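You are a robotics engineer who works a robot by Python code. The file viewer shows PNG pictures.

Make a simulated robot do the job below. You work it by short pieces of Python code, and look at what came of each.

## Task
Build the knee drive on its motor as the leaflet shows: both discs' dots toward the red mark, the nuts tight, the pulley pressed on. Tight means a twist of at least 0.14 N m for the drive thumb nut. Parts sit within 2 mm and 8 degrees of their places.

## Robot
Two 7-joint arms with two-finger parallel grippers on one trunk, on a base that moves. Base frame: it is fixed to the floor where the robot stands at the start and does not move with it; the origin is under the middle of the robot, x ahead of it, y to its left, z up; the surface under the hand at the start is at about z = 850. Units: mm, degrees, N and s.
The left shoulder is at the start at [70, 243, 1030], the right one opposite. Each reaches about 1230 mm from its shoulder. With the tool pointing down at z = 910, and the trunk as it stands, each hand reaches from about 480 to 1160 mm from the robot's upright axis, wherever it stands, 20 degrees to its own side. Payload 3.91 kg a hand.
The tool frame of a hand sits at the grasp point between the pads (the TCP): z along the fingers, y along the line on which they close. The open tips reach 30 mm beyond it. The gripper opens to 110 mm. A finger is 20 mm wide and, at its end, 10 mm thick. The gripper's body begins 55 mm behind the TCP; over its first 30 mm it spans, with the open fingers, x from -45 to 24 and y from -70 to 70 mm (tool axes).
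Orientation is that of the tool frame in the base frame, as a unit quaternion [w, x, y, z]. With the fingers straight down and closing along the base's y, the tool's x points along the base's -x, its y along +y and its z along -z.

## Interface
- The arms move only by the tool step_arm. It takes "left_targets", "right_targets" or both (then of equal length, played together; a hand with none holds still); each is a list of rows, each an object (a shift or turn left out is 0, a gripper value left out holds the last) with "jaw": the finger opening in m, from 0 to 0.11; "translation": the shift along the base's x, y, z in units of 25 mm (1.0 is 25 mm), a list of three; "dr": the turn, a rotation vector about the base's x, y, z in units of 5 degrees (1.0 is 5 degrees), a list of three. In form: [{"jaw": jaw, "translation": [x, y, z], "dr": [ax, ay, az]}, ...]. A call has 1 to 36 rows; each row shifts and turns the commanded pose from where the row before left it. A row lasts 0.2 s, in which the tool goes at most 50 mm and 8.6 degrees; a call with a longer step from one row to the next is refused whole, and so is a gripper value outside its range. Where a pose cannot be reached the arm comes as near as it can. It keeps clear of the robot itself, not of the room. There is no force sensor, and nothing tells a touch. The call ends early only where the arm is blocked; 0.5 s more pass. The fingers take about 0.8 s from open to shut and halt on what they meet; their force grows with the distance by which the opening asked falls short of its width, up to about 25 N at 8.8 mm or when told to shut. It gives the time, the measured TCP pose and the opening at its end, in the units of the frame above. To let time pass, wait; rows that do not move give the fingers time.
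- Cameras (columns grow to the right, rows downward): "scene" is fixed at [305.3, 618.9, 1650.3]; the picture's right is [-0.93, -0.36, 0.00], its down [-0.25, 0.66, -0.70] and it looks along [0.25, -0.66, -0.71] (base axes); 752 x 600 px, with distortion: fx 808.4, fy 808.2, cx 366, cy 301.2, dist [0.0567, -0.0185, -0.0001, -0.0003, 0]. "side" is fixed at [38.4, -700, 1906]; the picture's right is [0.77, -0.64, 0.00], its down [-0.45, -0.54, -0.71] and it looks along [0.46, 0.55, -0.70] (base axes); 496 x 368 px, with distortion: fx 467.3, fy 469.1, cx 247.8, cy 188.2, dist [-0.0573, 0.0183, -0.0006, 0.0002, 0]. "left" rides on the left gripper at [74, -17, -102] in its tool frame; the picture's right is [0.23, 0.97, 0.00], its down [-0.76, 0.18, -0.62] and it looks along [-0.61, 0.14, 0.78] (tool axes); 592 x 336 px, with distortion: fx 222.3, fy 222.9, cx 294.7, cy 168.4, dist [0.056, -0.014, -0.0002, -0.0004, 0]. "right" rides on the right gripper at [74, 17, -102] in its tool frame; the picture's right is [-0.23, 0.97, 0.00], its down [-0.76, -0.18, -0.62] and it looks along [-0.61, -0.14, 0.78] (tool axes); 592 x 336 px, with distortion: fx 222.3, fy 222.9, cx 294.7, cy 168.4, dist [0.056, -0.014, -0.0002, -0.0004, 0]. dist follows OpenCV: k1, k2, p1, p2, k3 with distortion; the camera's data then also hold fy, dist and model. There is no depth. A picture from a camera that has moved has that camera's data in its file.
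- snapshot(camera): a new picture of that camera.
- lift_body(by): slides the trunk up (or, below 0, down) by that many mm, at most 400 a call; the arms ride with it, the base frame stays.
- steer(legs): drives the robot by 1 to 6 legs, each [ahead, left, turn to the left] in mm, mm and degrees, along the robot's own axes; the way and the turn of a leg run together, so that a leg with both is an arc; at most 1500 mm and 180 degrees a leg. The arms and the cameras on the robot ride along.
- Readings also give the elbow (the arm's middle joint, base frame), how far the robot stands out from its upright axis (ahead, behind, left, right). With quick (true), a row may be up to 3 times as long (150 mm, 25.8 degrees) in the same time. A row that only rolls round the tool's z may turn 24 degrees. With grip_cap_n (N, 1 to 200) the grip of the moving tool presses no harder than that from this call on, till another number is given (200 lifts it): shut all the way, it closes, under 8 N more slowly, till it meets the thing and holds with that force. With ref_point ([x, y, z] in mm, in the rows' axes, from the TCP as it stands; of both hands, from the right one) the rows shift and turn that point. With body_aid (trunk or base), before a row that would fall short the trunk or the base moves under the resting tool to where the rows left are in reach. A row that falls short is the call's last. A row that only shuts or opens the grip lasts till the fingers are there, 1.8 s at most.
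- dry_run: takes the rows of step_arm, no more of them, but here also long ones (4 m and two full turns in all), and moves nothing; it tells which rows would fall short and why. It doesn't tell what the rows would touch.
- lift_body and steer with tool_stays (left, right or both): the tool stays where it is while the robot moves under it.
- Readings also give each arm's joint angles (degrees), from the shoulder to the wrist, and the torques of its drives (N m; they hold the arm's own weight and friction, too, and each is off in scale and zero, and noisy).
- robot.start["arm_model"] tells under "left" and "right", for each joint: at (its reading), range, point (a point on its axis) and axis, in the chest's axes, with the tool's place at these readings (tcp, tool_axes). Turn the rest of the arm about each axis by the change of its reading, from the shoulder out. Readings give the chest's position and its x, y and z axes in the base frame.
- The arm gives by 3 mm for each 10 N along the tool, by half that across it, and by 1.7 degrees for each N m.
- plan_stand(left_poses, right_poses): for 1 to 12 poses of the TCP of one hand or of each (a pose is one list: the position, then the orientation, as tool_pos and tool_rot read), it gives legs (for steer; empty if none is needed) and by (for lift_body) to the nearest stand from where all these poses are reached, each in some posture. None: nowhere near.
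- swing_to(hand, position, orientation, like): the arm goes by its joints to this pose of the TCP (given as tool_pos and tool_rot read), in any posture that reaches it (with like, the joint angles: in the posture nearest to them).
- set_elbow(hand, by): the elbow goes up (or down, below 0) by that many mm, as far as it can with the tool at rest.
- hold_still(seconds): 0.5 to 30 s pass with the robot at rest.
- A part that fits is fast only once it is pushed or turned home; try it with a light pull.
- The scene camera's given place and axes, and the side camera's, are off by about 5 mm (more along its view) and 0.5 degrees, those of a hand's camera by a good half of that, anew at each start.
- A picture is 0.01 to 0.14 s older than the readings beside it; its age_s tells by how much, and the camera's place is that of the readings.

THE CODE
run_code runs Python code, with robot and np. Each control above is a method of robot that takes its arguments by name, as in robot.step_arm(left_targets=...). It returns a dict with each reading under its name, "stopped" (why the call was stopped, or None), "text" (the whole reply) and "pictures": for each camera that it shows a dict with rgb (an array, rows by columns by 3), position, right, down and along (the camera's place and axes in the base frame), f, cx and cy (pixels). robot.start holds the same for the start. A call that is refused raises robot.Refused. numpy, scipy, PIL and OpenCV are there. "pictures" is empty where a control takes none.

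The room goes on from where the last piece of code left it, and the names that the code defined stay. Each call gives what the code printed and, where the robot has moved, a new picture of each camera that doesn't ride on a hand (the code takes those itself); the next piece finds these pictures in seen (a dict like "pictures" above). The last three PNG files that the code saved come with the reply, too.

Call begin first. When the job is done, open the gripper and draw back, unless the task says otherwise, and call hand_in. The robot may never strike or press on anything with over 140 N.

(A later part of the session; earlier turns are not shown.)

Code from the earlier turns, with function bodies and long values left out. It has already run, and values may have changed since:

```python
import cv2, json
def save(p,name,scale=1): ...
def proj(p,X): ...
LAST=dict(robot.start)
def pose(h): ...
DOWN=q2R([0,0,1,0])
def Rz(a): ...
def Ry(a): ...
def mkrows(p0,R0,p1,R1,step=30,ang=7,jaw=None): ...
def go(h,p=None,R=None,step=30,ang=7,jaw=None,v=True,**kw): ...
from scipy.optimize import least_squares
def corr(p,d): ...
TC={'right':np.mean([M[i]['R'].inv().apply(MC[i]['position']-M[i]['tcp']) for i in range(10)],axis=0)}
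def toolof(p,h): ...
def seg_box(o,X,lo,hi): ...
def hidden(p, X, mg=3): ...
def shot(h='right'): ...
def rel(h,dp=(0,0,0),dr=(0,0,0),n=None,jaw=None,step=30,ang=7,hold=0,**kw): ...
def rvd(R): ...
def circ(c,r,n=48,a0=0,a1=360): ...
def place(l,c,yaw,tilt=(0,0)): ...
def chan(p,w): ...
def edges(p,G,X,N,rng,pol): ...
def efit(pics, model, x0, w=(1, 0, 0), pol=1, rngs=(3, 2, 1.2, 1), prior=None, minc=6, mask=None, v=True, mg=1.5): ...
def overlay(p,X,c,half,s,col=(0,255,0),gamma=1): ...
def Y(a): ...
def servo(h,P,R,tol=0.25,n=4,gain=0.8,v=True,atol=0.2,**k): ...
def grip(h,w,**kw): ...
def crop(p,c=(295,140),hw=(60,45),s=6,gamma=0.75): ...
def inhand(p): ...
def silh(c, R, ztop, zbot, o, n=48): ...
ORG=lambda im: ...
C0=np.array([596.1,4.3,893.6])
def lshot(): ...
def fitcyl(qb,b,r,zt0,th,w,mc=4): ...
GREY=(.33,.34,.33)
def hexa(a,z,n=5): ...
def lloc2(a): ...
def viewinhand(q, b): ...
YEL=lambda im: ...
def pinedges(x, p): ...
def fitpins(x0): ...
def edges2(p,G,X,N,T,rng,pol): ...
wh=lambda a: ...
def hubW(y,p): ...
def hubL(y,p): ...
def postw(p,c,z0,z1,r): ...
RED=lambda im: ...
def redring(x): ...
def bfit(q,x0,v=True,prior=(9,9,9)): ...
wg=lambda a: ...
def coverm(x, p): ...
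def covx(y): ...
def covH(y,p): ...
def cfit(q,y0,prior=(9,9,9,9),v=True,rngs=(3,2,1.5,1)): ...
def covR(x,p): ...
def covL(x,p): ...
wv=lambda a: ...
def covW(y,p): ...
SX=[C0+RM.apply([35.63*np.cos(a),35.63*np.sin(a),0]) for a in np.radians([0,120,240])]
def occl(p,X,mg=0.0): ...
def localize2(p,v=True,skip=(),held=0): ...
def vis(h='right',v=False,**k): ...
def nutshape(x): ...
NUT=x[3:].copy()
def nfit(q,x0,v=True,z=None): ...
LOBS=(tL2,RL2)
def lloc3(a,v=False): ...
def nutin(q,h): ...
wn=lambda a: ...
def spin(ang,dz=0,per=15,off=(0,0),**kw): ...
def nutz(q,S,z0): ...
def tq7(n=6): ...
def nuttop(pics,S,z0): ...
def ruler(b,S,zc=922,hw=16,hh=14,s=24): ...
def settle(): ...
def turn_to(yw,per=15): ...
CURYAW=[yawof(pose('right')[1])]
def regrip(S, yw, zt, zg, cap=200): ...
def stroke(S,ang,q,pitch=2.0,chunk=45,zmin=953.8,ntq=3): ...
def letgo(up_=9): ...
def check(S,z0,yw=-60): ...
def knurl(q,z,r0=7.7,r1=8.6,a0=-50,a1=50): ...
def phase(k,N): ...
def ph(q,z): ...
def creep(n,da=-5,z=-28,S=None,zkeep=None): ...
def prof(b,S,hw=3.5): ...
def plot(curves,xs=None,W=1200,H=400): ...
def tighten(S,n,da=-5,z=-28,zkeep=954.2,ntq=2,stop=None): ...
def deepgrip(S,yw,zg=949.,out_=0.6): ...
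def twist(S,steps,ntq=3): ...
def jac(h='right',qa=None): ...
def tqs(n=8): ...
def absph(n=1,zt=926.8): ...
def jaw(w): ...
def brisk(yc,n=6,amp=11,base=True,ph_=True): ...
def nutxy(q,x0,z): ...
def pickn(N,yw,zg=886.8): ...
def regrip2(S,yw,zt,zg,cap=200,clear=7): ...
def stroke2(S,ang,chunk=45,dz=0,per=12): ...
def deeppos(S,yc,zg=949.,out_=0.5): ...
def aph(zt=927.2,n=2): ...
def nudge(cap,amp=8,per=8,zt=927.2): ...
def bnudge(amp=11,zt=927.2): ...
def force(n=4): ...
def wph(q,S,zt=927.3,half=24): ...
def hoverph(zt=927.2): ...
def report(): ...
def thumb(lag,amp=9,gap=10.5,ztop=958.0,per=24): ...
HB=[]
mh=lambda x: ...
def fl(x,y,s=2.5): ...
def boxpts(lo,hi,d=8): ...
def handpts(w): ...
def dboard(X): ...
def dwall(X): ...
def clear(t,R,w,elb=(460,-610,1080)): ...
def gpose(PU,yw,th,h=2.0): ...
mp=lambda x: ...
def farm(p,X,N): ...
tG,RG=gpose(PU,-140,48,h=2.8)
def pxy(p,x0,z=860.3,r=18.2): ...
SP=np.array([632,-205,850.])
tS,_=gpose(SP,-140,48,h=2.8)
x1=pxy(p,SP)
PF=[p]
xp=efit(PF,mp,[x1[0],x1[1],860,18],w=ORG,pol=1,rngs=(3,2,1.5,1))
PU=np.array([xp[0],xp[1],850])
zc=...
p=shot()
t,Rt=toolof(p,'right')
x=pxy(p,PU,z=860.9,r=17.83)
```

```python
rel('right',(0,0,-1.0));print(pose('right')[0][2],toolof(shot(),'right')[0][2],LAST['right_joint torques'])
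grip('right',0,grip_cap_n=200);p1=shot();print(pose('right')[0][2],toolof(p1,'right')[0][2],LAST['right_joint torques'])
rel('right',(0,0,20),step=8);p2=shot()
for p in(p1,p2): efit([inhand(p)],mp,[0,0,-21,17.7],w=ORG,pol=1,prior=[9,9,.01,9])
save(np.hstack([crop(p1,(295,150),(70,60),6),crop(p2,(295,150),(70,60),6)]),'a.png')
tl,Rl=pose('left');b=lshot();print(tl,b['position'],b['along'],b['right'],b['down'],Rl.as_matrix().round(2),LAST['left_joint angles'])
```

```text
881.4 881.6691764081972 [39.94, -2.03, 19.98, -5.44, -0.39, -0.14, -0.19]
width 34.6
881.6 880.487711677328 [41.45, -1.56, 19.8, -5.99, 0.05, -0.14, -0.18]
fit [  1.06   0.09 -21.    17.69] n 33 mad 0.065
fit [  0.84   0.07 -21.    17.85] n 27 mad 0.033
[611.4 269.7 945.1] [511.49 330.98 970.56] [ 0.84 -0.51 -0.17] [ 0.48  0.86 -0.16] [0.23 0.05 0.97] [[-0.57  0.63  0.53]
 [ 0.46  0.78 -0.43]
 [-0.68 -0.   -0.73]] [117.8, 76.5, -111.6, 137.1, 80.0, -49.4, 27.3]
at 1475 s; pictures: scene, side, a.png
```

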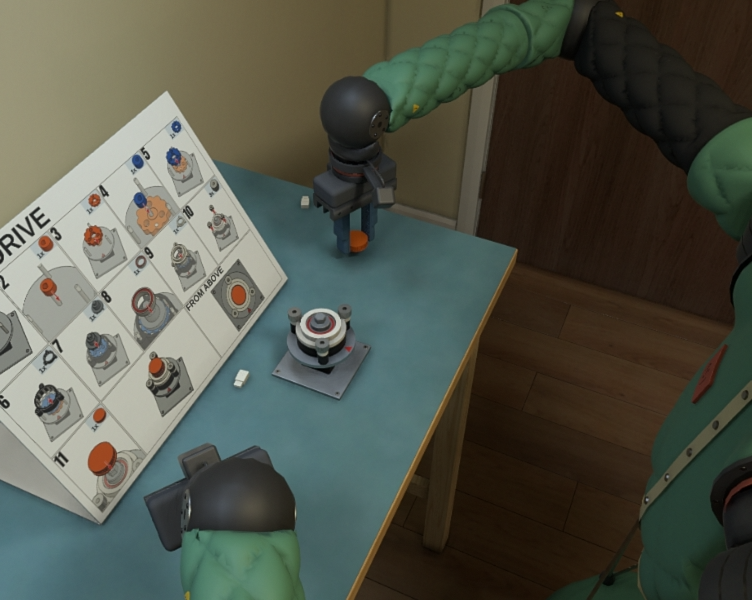

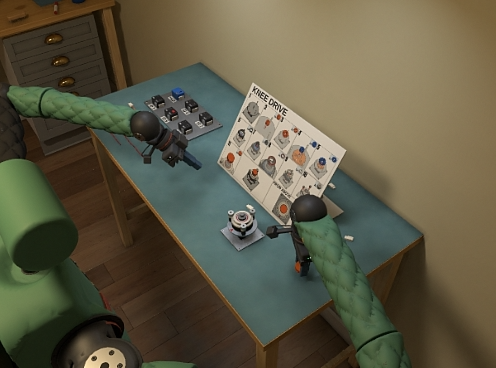

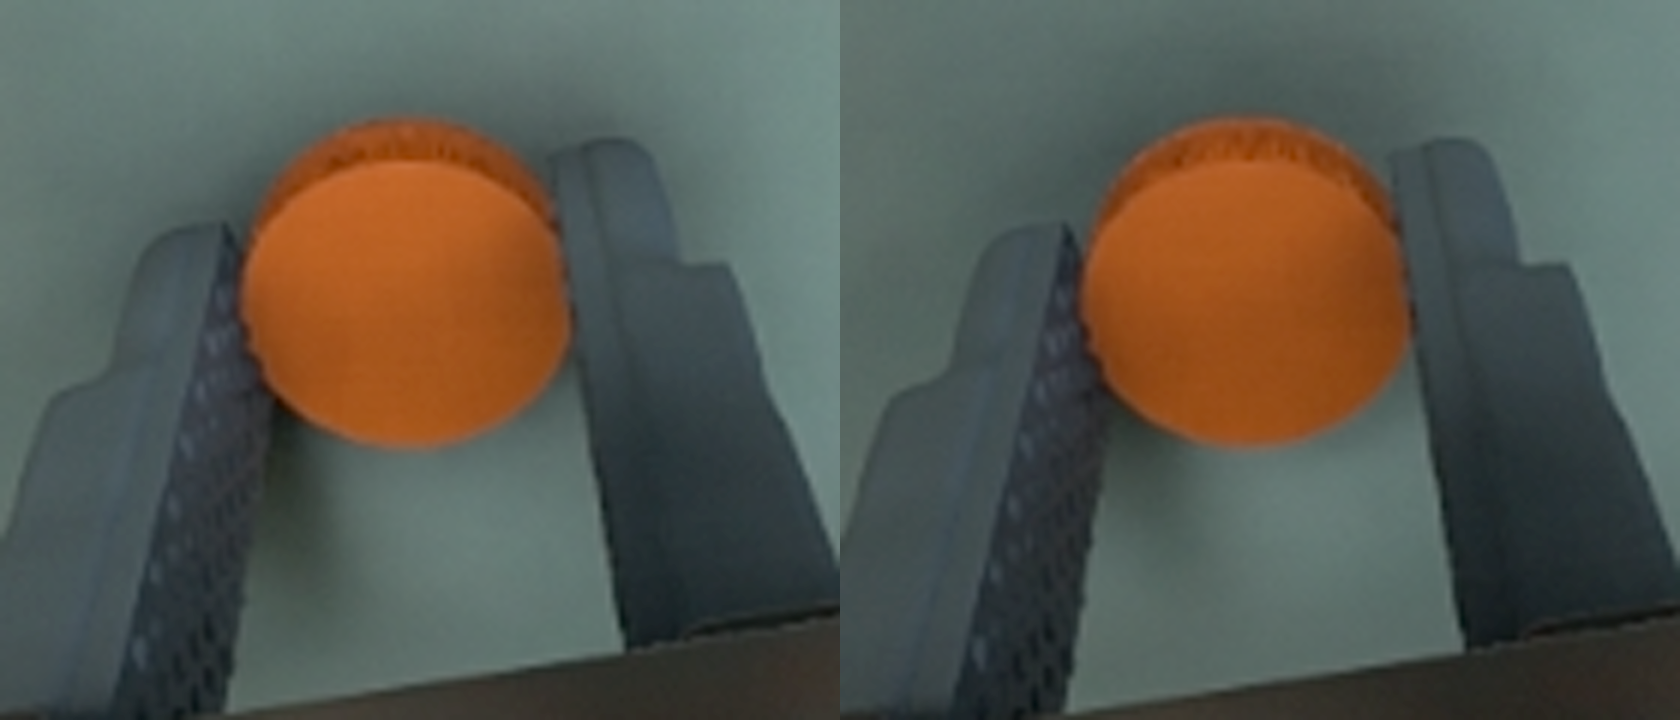

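```python
def viewposes(X,az,el,roll=0):
    # ray from the left camera to X has azimuth az and elevation el; the right tool points back along it
    dl=np.array([45,0,55.])-TC['left'];a=np.degrees(np.arctan2(-dl[0],dl[2]))
    RL=Rz(az)*Ry(-(90+el-a))*DOWN;tL=np.array(X)-RL.apply([45,0,55]);ray_=RL.apply(dl);ray_/=np.linalg.norm(ray_)
    az2=np.degrees(np.arctan2(ray_[1],ray_[0]));el2=np.degrees(np.arcsin(ray_[2]))
    RR=Rz(az2)*Ry(90-el2)*DOWN*Rz(roll);tR=np.array(X)-RR.apply([0,0,31])
    return tL,RL,tR,RR
pl0,Rl0=pose('left');pr0,Rr0=pose('right')
for X in([560,40,1110],[600,20,1130]):
  for az,el in((-80,35),(-70,35),(-70,25)):
    tL,RL,tR,RR=viewposes(X,az,el)
    mid=pl0+[-20,40,130]
    a=robot.dry_run(left_targets=mkrows(pl0,Rl0,mid,Rl0,60,20)+mkrows(mid,Rl0,tL,RL,40,8))['text']
    mid=np.array([600,-180,1100]);b_=robot.dry_run(right_targets=mkrows(pr0,Rr0,mid,Y(-80),50,10)+mkrows(mid,Y(-80),tR,RR,40,8))['text']
    print(X,az,el,tL,tR,RL.apply([0,0,1]),RR.apply([0,0,1]),'\n L',a[:300],'\n R',b_[:300])
```

```text
[560, 40, 1110] -80 35 [ 548.07  107.68 1128.1 ] [ 567.62   15.7  1127.68] [ 0.16 -0.9   0.42] [-0.25  0.78 -0.57] 
 L every row is in reach 
 R every row is in reach
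[560, 40, 1110] -70 35 [ 536.5   104.58 1128.1 ] [ 571.72   17.39 1127.68] [ 0.31 -0.85  0.42] [-0.38  0.73 -0.57] 
 L every row is in reach 
 R every row is in reach
[560, 40, 1110] -70 25 [ 537.93  100.64 1139.76] [ 572.64   14.87 1123.03] [ 0.33 -0.91  0.25] [-0.41  0.81 -0.42] 
 L every row is in reach 
 R every row is in reach
[600, 20, 1130] -80 35 [ 588.07   87.68 1148.1 ] [ 607.62   -4.3  1147.68] [ 0.16 -0.9   0.42] [-0.25  0.78 -0.57] 
 L every row is in reach 
 R every row is in reach
[600, 20, 1130] -70 35 [ 576.5    84.58 1148.1 ] [ 611.72   -2.61 1147.68] [ 0.31 -0.85  0.42] [-0.38  0.73 -0.57] 
 L every row is in reach 
 R every row is in reach
[600, 20, 1130] -70 25 [ 577.93   80.64 1159.76] [ 612.64   -5.13 1143.03] [ 0.33 -0.91  0.25] [-0.41  0.81 -0.42] 
 L every row is in reach 
 R every row is in reach
at 1475 s; pictures: scene, side
```

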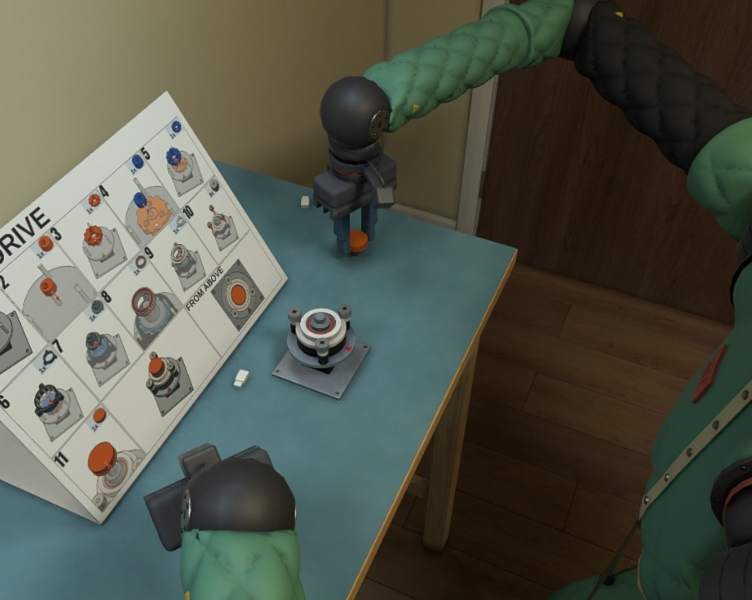

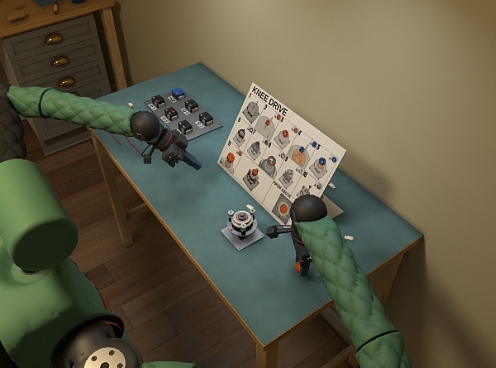

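```python
tL,RL,tR,RR=viewposes([560,40,1110],-80,35)
go('left',pl0+[-20,20,150],Rl0,step=30);go('left',tL+[0,60,0],RL,step=25,ang=7);go('left',tL,RL);print(LAST['left_joint angles'],LAST['left_elbow'])
go('right',[600,-180,1100],Y(-72),step=25);zR=RR.apply([0,0,1]);go('right',tR-50*zR,RR,step=20,ang=5);go('right',tR,RR,step=15)
b=lshot();q=shot();save(cv2.resize(b['rgb'],None,fx=2.5,fy=2.5,interpolation=cv2.INTER_CUBIC),'a.png');save(crop(q,(295,150),(70,60),6),'b.png')
```

```text
left at [ 593.   289.7 1093.8] err [ 1.6  0.  -1.3] rot err [ 0.04  0.1  -0.01] w 0.3
left at [ 548.4  164.2 1128.1] err [ 0.33 -3.48  0.  ] rot err [-0.    0.26  0.1 ] w 0.3
left at [ 547.6  108.4 1131. ] err [-0.47  0.72  2.9 ] rot err [-0.24 -0.37  0.29] w 0.3
[41.5, 53.0, -29.5, 138.2, 143.8, -12.2, -55.3] [320.9, 664.9, 798.7]
right at [ 599.7 -179.3 1099.8] err [-0.3  0.7 -0.2] rot err [-0.16 -0.03  0.39] w 34.6
right at [ 581.5  -23.6 1156.8] err [ 1.6  -0.11  0.6 ] rot err [-0.11  0.41 -0.67] w 34.6
right at [ 567.5   16.4 1127.3] err [-0.12  0.7  -0.38] rot err [ 0.06 -0.17  0.49] w 34.6
at 1489 s; pictures: scene, side, a.png, b.png
```

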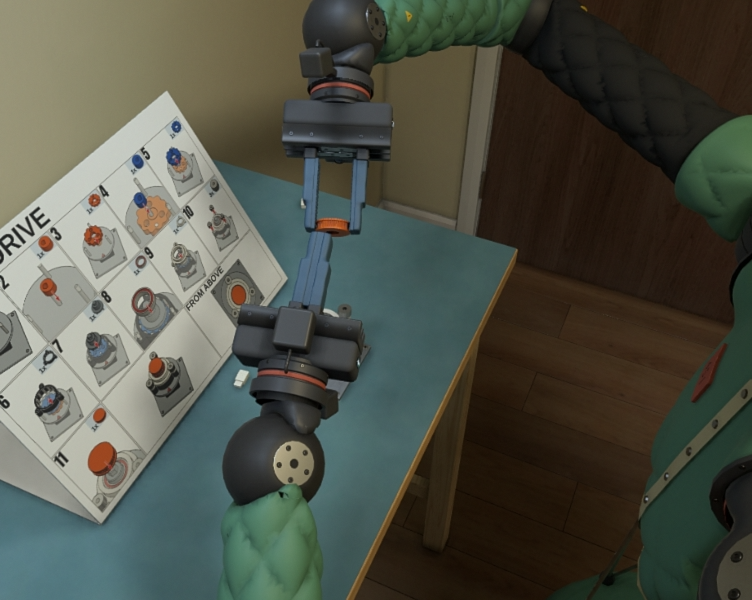

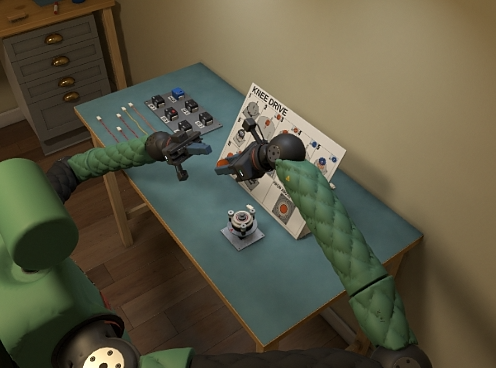

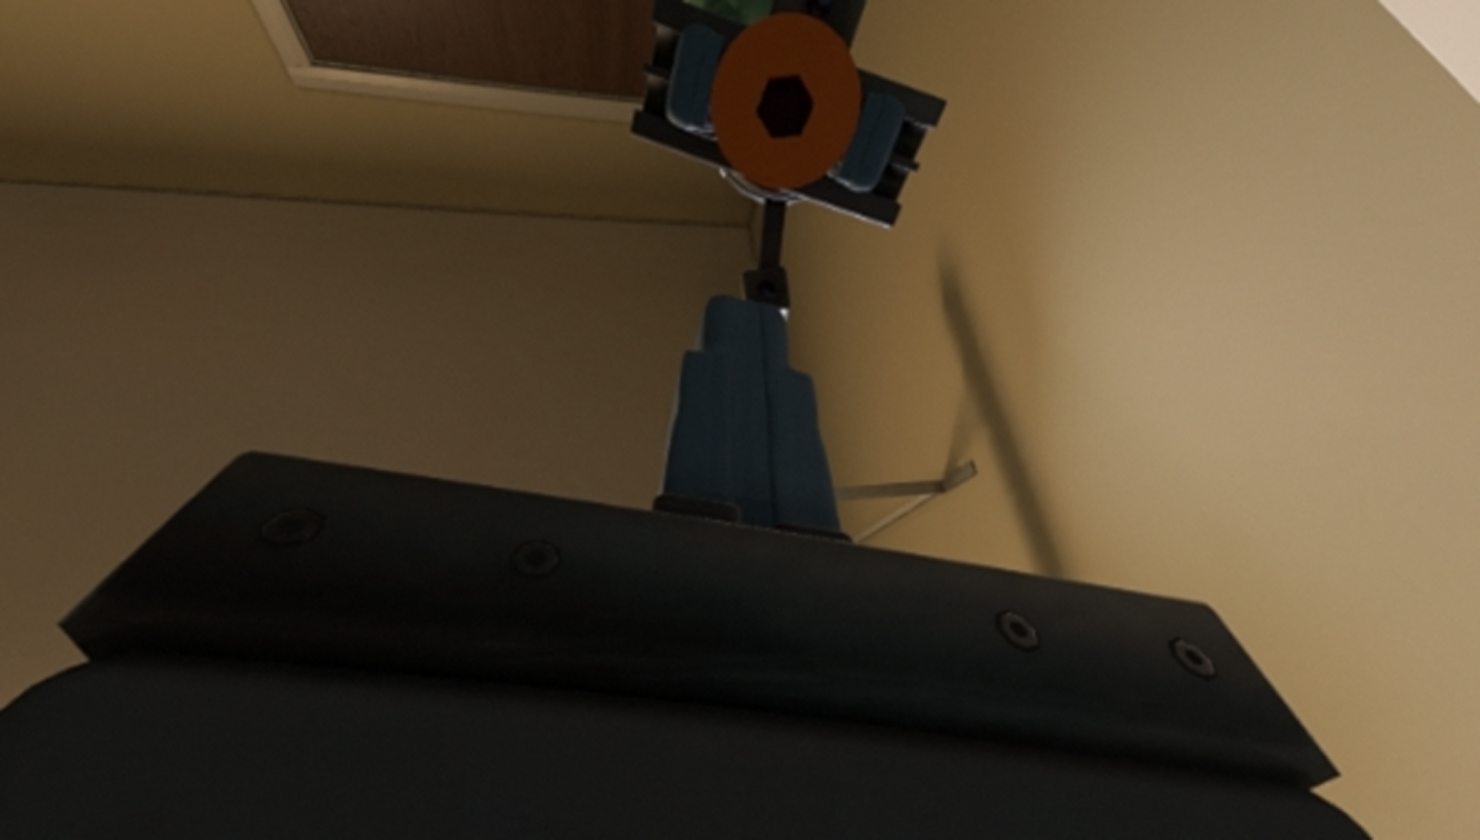

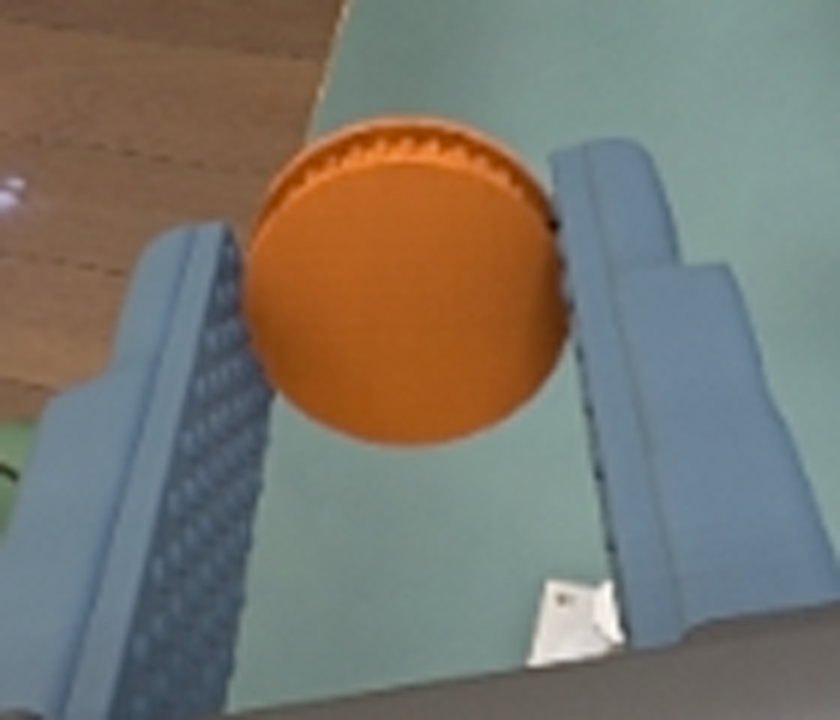

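```python
def sockfit(q,b,y0=None):
    c=viewinhand(q,b)
    xc=efit([c],lambda x:circ([x[0],x[1],x[2]],17.7,48),[1,0,-31.7],w=ORG,pol=1,rngs=(6,4,2,1.5,1),prior=[9,9,1.5],minc=3,v=False)
    best=None
    for y in(np.arange(0,60,10.) if y0 is None else [y0]):
        m=lambda x:place(hexa(x[3],0,n=7),[x[0],x[1],xc[2]],x[2])
        x=efit([c],m,[xc[0],xc[1],y,6.0],w=(1,0,0),pol=-1,rngs=(2.5,1.5,1,1),minc=3,v=False)
        X,N=m(x);mm,n2,sc=edges(c,chan(c,(1,0,0)),X,N,1,-1);e_=np.mean(np.minimum(abs(((proj(c,X)-mm)*n2).sum(1)),1))
        if best is None or e_<best[0]:best=(e_,x,X)
    print('rim',xc,'hex',best[1],'yaw mod 60 %.2f'%(best[1][2]%60),'err %.3f'%best[0])
    return best[1],overlay(c,best[2],[best[1][0],best[1][1],xc[2]],22,12,gamma=.6)
ims=[];SK=[]
x,im=sockfit(q,b);ims.append(im);SK.append(x)
for dr_ in(20,-40,20):
    zR=pose('right')[1].apply([0,0,1]);rel('right',(0,0,0),zR*dr_,ang=7);settle();b=lshot();q=shot();x,im=sockfit(q,b);ims.append(im);SK.append(x)
save(np.hstack(ims[:3]),'a.png')
```

```text
rim [  1.68   1.74 -30.98] hex [ 1.61  1.83 36.95  6.05] yaw mod 60 36.95 err 0.083
rim [  2.87   1.1  -31.87] hex [ 2.83  1.16 36.69  6.09] yaw mod 60 36.69 err 0.081
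rim [  3.79   0.1  -31.37] hex [ 3.68  0.13 36.63  6.1 ] yaw mod 60 36.63 err 0.107
rim [  2.97   0.88 -32.36] hex [ 2.86  0.89 35.62  6.08] yaw mod 60 35.62 err 0.086
at 1494 s; pictures: scene, side, a.png
```

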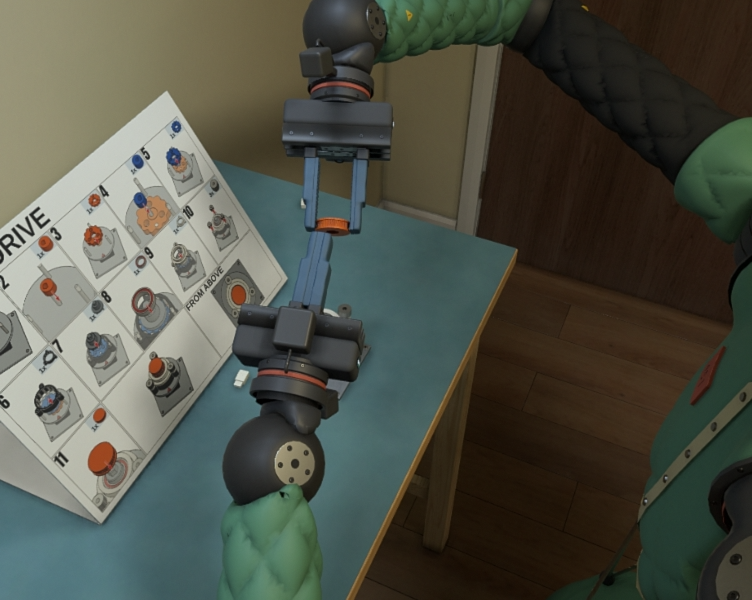

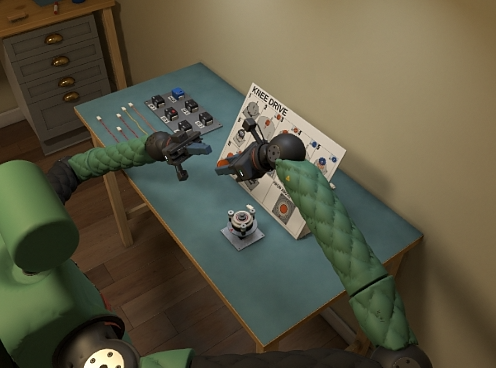

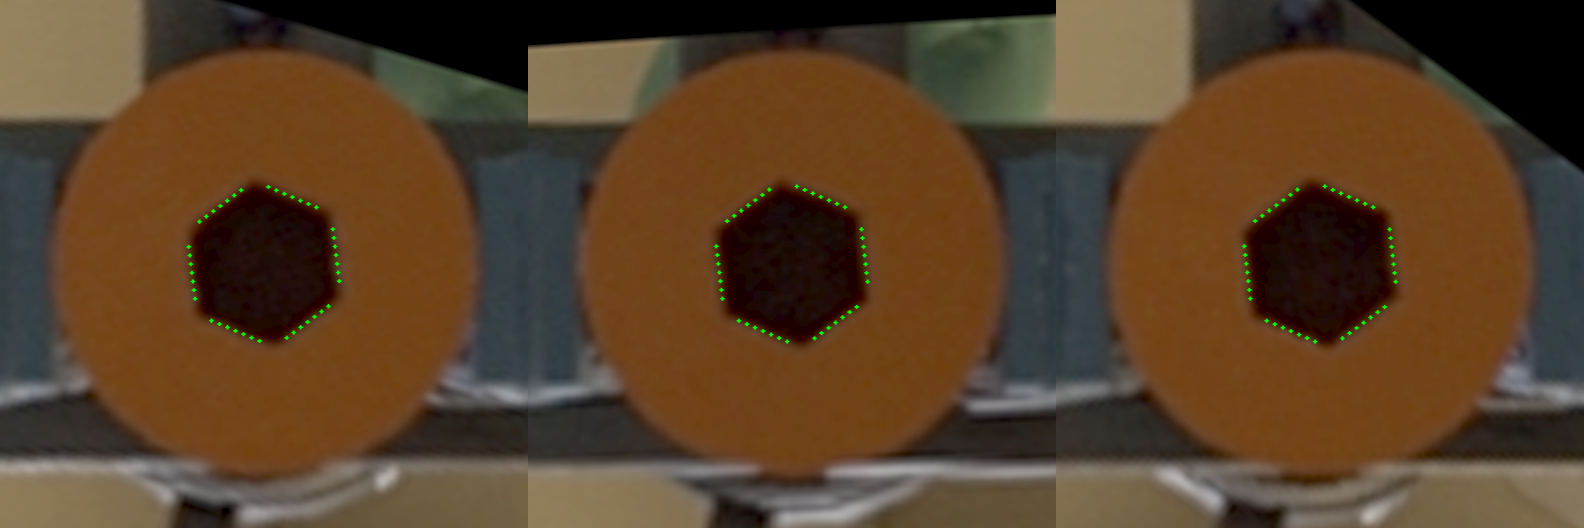

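```python
t_,R_=pose('right');go('right',t_-60*R_.apply([0,0,1]),RR,step=20);go('right',[600,-90,1090],Y(-99.5),step=20,ang=5);CURYAW[0]=-99.5
go('left',tL+[0,60,0],RL);go('left',pl0+[-20,20,150],Rl0,step=25,ang=7);go('left',LOBS[0]+[0,0,40],LOBS[1],step=30);go('left',LOBS[0],LOBS[1]);print(LAST['left_joint angles'],LAST['left_elbow'])
go('right',[C0[0],C0[1],1010],Y(-99.5),step=20)
q,t,Rt=servo('right',[C0[0],C0[1],996],Y(-99.5),n=2,held=18);q,t,Rt=vis(v=True,held=18);b=lloc3(lshot(),v=True)
save(crop(q,(295,130),(110,90),4),'a.png');save(ruler(b,C0,zc=950,hw=40,hh=32,s=12),'b.png')
```

```text
right at [ 583.7  -31.2 1162.8] err [-0.17 -1.06  0.15] rot err [-0.2   0.09 -0.09] w 34.6
right at [ 598.8  -89.6 1090.6] err [-1.2  0.4  0.6] rot err [ 0.22 -0.26 -0.16] w 34.6
left at [ 548.5  168.4 1129.1] err [0.43 0.72 1.  ] rot err [ 0.2   0.05 -0.14] w 0.3
left at [ 590.7  289.1 1094.3] err [-0.7 -0.6 -0.8] rot err [0. 0. 0.] w 0.3
left at [610.3 268.7 987.7] err [-0.88 -1.28 -0.58] rot err [ 0.1   0.13 -0.05] w 0.3
left at [612.3 271.5 950.4] err [1.12 1.52 2.12] rot err [ 0.1   0.13 -0.05] w 0.3
[62.5, 74.5, -51.2, 137.1, 77.3, -63.5, 23.6] [237.1, 755.9, 974.6]
right at [ 595.9    2.4 1009.3] err [-0.2 -1.9 -0.7] rot err [ 0.06 -0.25  0.09] w 34.6
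servo 2 left over [ 0.78  1.42 -0.06] [-0.67  0.14 -0.11]
loc2 [ 1.37 -0.23 -0.36 -0.01 -0.22 -0.1 ] {'sFL': 0.15, 'sBL': 0.2, 'lf': 0.06} edges 17 0.26
lloc3 [ 0.29  0.08  0.57 -0.   -0.09  0.03] 49 0.1185866963642268 [-0.03  0.01]
at 1509 s; pictures: scene, side, a.png, b.png
```

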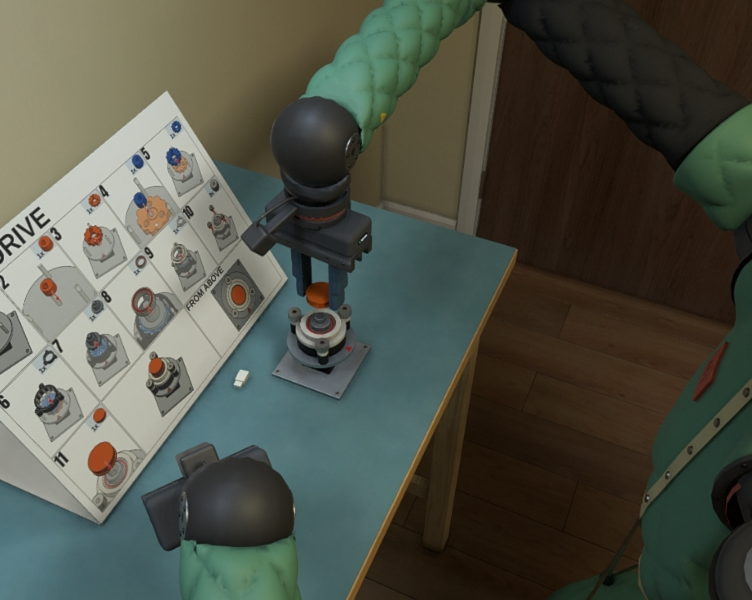

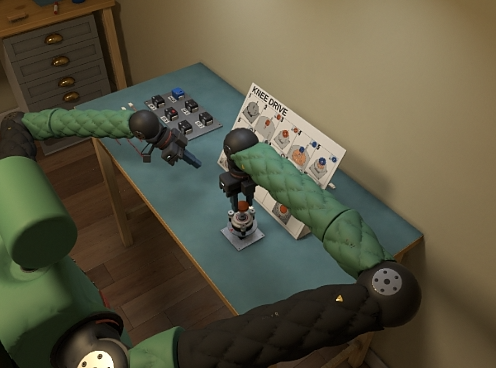

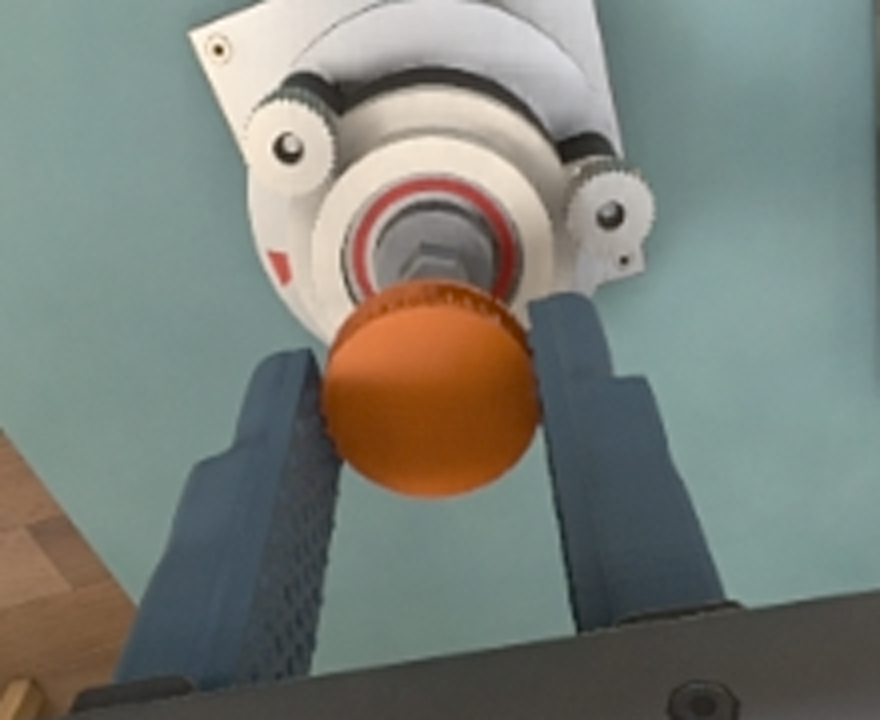

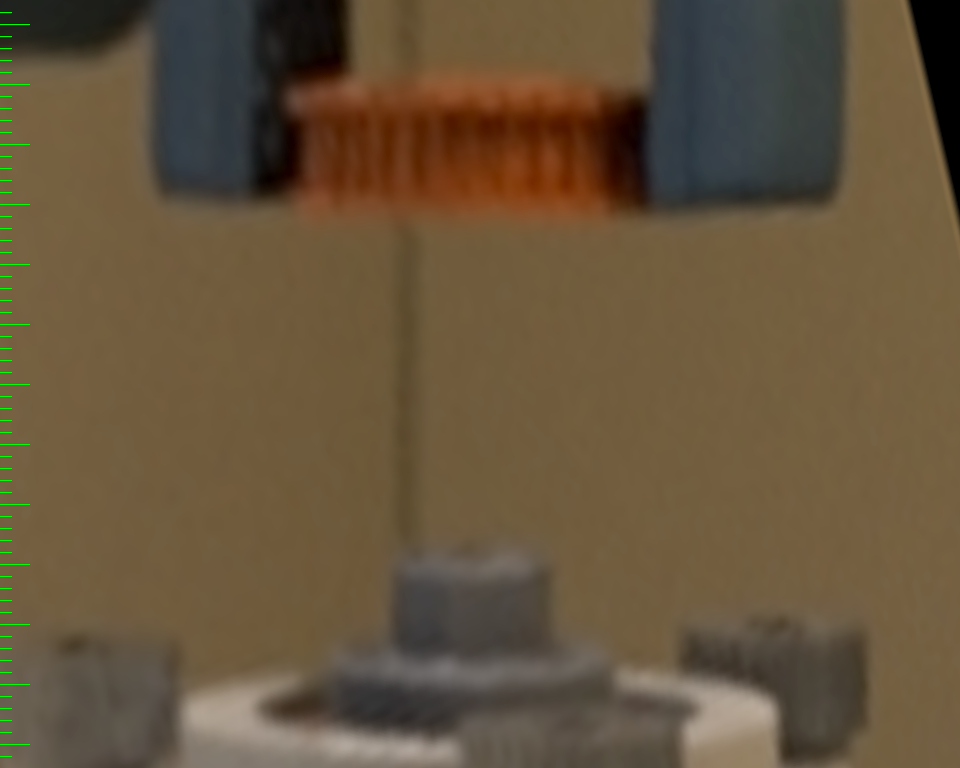

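```python
def pin(q,z=-21.3,v=True):
    ih=inhand(q);return efit([ih],lambda x:silh([x[0],x[1]],x[2],z,z-10.6,ih['position'],72),[1,0,17.7],w=ORG,pol=1,rngs=(2,1.5,1),v=v,mg=1)
print(pin(q),pin(q,-21.0),pin(q,-21.6))
h,x=fitcyl(q,b,17.75,-21.3,10.6,ORG)
def hubc(q,v=True):
    t,Rt=toolof(q,'right');o=q['position'];az=np.degrees(np.arctan2(*(o-C0)[1::-1]))
    msk=lambda p,X,N:seg_box(TC['right'],Rt.inv().apply(X-t),[-20,-20,18],[18,20,34])
    return efit([q],lambda x:circ([x[0],x[1],927.6],11.85,40,az-100,az+100),[596.3,4.4],w=GREY,pol=1,rngs=(1.5,1,1),minc=3,mask=msk,v=v)
xb=hubc(q)
R=Y(-99.5);q2,t2,_=servo('right',[C0[0],C0[1]-14,996],R,n=1,held=18);xb2=hubc(q2)
xh2=efit([q2],lambda x:mh([x[0],x[1],x[2],935.0,5.8]),[596.4,4.5,-3],w=GREY,pol=0,rngs=(1.5,1,1),minc=2)
save(np.hstack([overlay(q,circ([xb[0],xb[1],927.6],11.85)[0],[xb[0],xb[1],927.6],20,15),overlay(q2,circ([xb2[0],xb2[1],927.6],11.85)[0],[xb2[0],xb2[1],927.6],20,15),overlay(q2,mh([*xh2,935,5.8])[0],[xh2[0],xh2[1],935],20,15)]),'a.png')
```

```text
fit [ 1.3   0.13 17.54] n 52 mad 0.098
fit [ 1.13  0.19 17.49] n 52 mad 0.098
fit [ 1.48  0.08 17.58] n 52 mad 0.1
[ 1.3   0.13 17.54] [ 1.13  0.19 17.49] [ 1.48  0.08 17.58]
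joint [595.16   1.66 974.03   9.85] [35, 14] mad 0.091
in hand [  1.49   0.05 -22.02]
fit [596.69   5.09] n 28 mad 0.106
servo 1 left over [-2.09 -1.57  0.22] [ 0.37 -0.65  0.72]
fit [597.45   5.68] n 36 mad 0.127
fit [596.9    5.69  -6.68] n 28 mad 0.173
at 1510 s; pictures: scene, side, a.png
```

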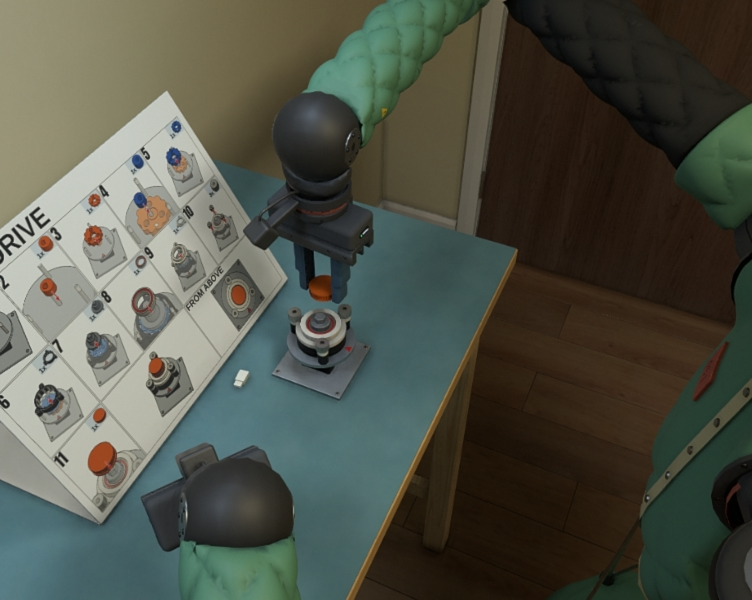

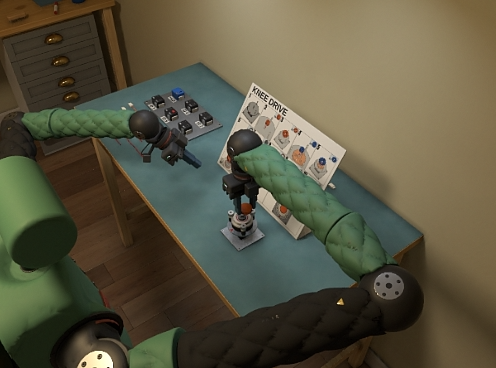

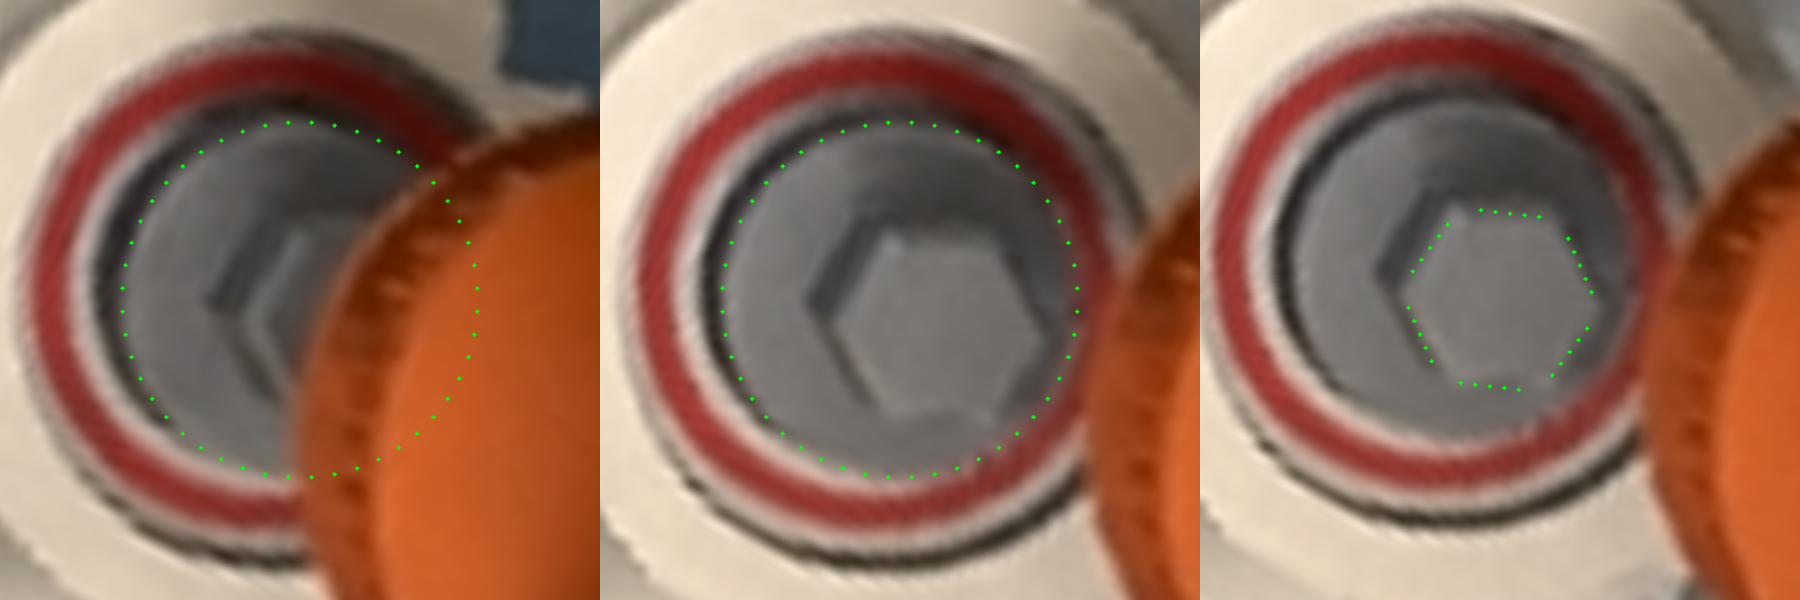

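```python
def ringm(x,n=60):
    Xo,No=circ([x[0],x[1],x[2]],x[3],n);Xi,Ni=circ([x[0],x[1],x[2]],x[4],n);return np.vstack([Xo,Xi]),np.vstack([No,-Ni])
def hubmask(p,X,N):
    o=p['position'];m=np.zeros(len(X),bool)
    for z,r in((927.6,12.6),(925,12.6),(935.5,7.5),(931,7.5)):
        Q=o+(X-o)*((z-o[2])/(X[:,2]-o[2]))[:,None];m|=(np.hypot(Q[:,0]-596.4,Q[:,1]-4.5)<r)&(X[:,2]<z)
    return m
xr=efit(HB,ringm,[596.4,4.5,921.5,16.8,14.4],w=RED,pol=1,rngs=(2,1.5,1,1),mask=hubmask)
xbb=efit(HB,lambda x:circ(x[:3],x[3],48),[596.4,4.5,927.6,11.85],w=GREY,pol=1,rngs=(1.5,1,1),minc=3,mask=lambda p,X,N:((p['position']-X)[:,:2]*N[:,:2]).sum(1)<0,prior=[9,9,.5,.3])
NP=[efit(HB,lambda x:nutshape([*x,*NUT]),[s[0],s[1],927.3],w=GREY,pol=0,rngs=(2,1.5,1),minc=2) for s in SX]
for p in HB:
    efit([p],lambda x:ringm([x[0],x[1],*xr[2:]]),xr[:2],w=RED,pol=1,rngs=(1.5,1),mask=hubmask)
    efit([p],lambda x:circ([x[0],x[1],xbb[2]],xbb[3],48),xbb[:2],w=GREY,pol=1,rngs=(1.5,1),minc=3,mask=lambda p,X,N:((p['position']-X)[:,:2]*N[:,:2]).sum(1)<0)
print(SX)
```

```text
fit [596.52   4.45 921.12  16.56  14.06] n 288 mad 0.098
fit [596.77   4.6  926.87  11.98] n 59 mad 0.086
fit [632.36   1.79 926.59] n 138 mad 0.098
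fit [580.86  36.05 927.07] n 144 mad 0.19
fit [576.87 -25.64 927.07] n 145 mad 0.153
fit [596.5    4.43] n 98 mad 0.098
fit [596.69   4.6 ] n 20 mad 0.083
fit [596.51   4.5 ] n 97 mad 0.094
fit [596.78   4.68] n 19 mad 0.083
fit [596.55   4.43] n 93 mad 0.093
fit [596.79   4.57] n 20 mad 0.088
[array([631.66,   2.03, 893.6 ]), array([580.29,  36.23, 893.6 ]), array([576.35, -25.36, 893.6 ])]
at 1510 s; pictures: none, as the robot has not moved
```

```python
NEAR=[(ringm(xr),RED,1,8)]+[(nutshape([*n,*NUT]),GREY,0,3) for n in NP]
def locnear(p,v=False,held=19):
    q=localize2(p,v=False,held=held);d0=np.zeros(6);base=q;Gs={id(w):chan(p,w) for _,w,_,_ in NEAR}
    for rng in(2.5,1.5,1):
        t,Rt=toolof(q,'right');D=[]
        for (X,N),w,pol,mc in NEAR:
            m,n2,sc=edges(q,Gs[id(w)],X,N,rng,pol);ok=(sc>mc)&~hidden(q,X,1.5)&~hubmask(q,X,N)
            if held:
                o=q['position']
                for zz in(-21,-26.5,-32):
                    Q=o+(X-o)*((t[2]+zz-o[2])/(X[:,2]-o[2]))[:,None];ok&=np.hypot(*(Q-t)[:,:2].T)>held+1.2
            D.append((X,m,n2,ok))
        def res(d):
            c=corr(base,d);return np.r_[np.concatenate([((proj(c,X)-m)*n2).sum(1)[ok]/.3 for X,m,n2,ok in D]),d[:3]/1.2,d[3:]/.15]
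        s=least_squares(res,d0,loss='cauchy',f_scale=1.5);d0=s.x;q=corr(base,d0)
    q['q']=tuple(int(d[3].sum()) for d in D)
    if v:print('near',d0,q['q'],round(float(np.median(abs(s.fun[:-6])))*.3,2))
    return q
def vn(v=False):
    q=locnear(shot(),v);t,Rt=toolof(q,'right');return q,t,Rt
HUB=np.array([596.65,4.52,0]);HIN=np.array([1.35,0.1,-32.])
def mouth(t,Rt): return t+(Rt*DOWN.inv()).apply(HIN)
YW=-99.5;R=Y(YW)
def pservo(zb,n=4,tol=.2):
    for i in range(n+1):
        q,t,Rt=vn(True);m=mouth(t,Rt);d=HUB+[0,0,zb]-m;dr=rvd(R*Rt.inv());print('mouth-hub',-d,'rot',-dr)
        if i==n or(np.linalg.norm(d[:2])<tol and abs(d[2])<.6 and abs(dr).max()<.3):break
        g=1 if np.linalg.norm(d)>2.5 else .7
        rel('right',d*g,dr*.7,step=10,ref_point=[0,0,-32])
    return q,t,Rt
q,t,Rt=pservo(950,n=2);q,t,Rt=pservo(938.5,n=4)
b=lloc3(lshot());print(pin(q));save(crop(q,(295,130),(110,90),4),'a.png');save(ruler(b,HUB,zc=938,hw=26,hh=18,s=18),'b.png')
```

```text
near [-0.73  0.69  0.24  0.    0.3  -0.28] (85, 51, 50, 0) 0.11
mouth-hub [  0.77 -14.85  14.06] rot [-0.38  0.63 -0.32]
near [ 0.77  0.19 -0.17 -0.04  0.07 -0.25] (47, 42, 48, 0) 0.1
mouth-hub [-1.17  0.12  0.8 ] rot [-0.19 -0.4  -0.03]
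near [ 0.67  0.18 -0.03 -0.03  0.07 -0.22] (49, 42, 47, 0) 0.11
mouth-hub [-0.32 -0.5  -0.04] rot [-0.15 -0.38 -0.05]
near [ 0.74  0.19 -0.12 -0.05  0.05 -0.25] (49, 42, 47, 0) 0.1
mouth-hub [-0.31 -0.46 11.55] rot [-0.17 -0.34 -0.04]
near [ 0.8  -0.16 -0.38 -0.05 -0.02 -0.18] (32, 42, 49, 21) 0.11
mouth-hub [ 0.28 -0.9   1.13] rot [ 0.49 -0.05  0.45]
near [ 1.07  0.29 -0.18  0.01 -0.04 -0.28] (14, 38, 51, 30) 0.12
mouth-hub [ 0.15  0.04 -1.39] rot [ 0.06 -0.01 -0.05]
near [ 1.1  -0.62 -0.72 -0.22 -0.11 -0.16] (17, 37, 48, 25) 0.11
mouth-hub [-0.19 -0.02 -0.41] rot [-0.03 -0.03 -0.12]
fit [ 1.36  0.13 17.52] n 48 mad 0.102
[ 1.36  0.13 17.52]
at 1514 s; pictures: scene, side, a.png, b.png
```

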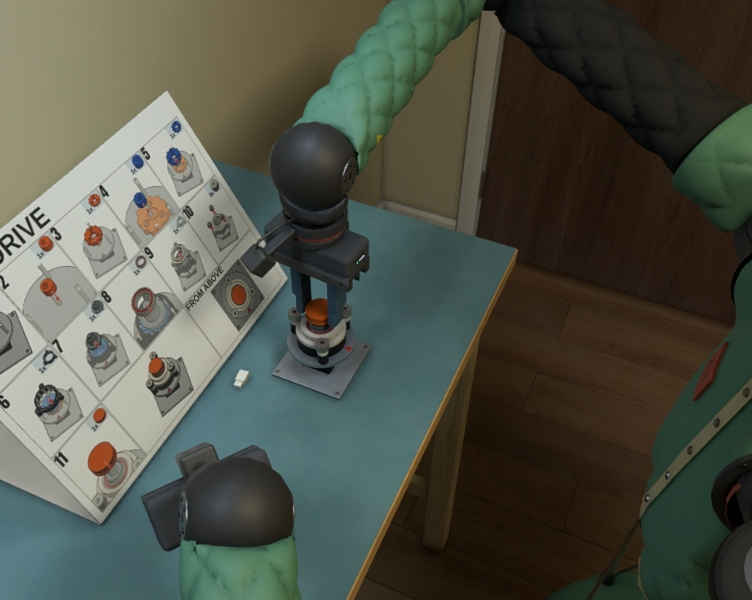

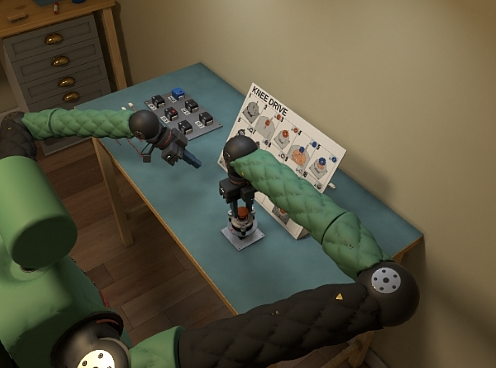

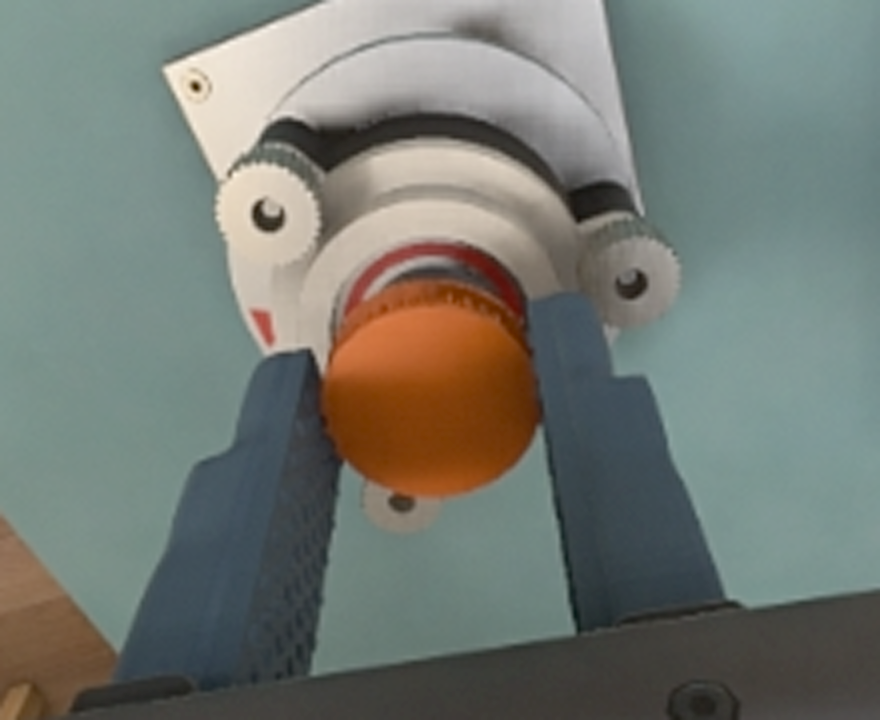

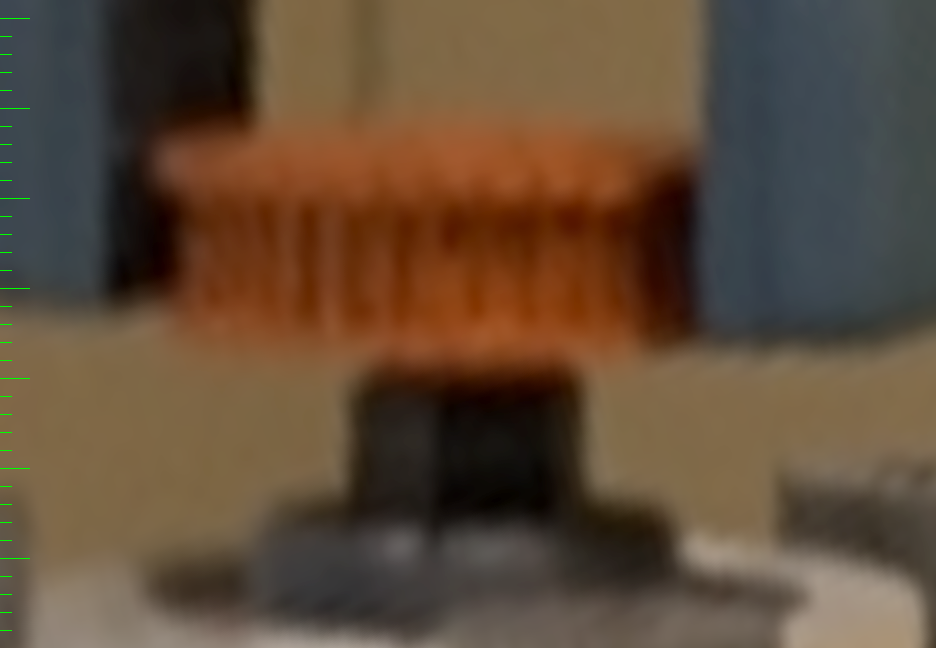

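```python
m=mouth(t,Rt);zc=m[2]
for z in(936.3,935,933.7,932.2,930.5,929,927.5):
    d=np.clip((HUB-m)*.6,-.4,.4);d[2]=z-zc;zc=z;rel('right',d,step=4);q,t,Rt=vn();m=mouth(t,Rt)
    print('cmd',z,'mouth',m-HUB,'rot',rvd(Rt*R.inv()),'w',LAST['right_width'],pin(q,v=False))
    if m[2]-z>2.6:break
b=lloc3(lshot());save(crop(q,(295,130),(110,90),4),'a.png');save(ruler(b,HUB,zc=935,hw=26,hh=18,s=18),'b.png')
```

```text
cmd 936.3 mouth [ -0.38   0.05 937.78] rot [ 0.   -0.07 -0.08] w 34.6 [ 1.38  0.17 17.49]
cmd 935 mouth [ -0.09   0.03 936.29] rot [ 0.1  -0.01 -0.12] w 34.6 [ 1.35  0.12 17.5 ]
cmd 933.7 mouth [  0.4    0.49 934.63] rot [ 0.   -0.01 -0.16] w 34.6 [ 1.43  0.08 17.44]
cmd 932.2 mouth [ -0.02  -0.22 933.15] rot [ 0.08 -0.08 -0.13] w 34.6 [ 1.44  0.1  17.43]
cmd 930.5 mouth [  0.53  -0.22 930.86] rot [ 0.01 -0.12 -0.14] w 34.6 [ 1.04  0.18 17.76]
cmd 929 mouth [ -0.34  -0.15 929.6 ] rot [ 0.12 -0.06 -0.12] w 34.6 [ 1.06  0.27 17.77]
cmd 927.5 mouth [ -0.45   0.2  928.04] rot [-0.11 -0.1  -0.09] w 34.6 [ 0.86  0.29 17.9 ]
at 1517 s; pictures: scene, side, a.png, b.png
```

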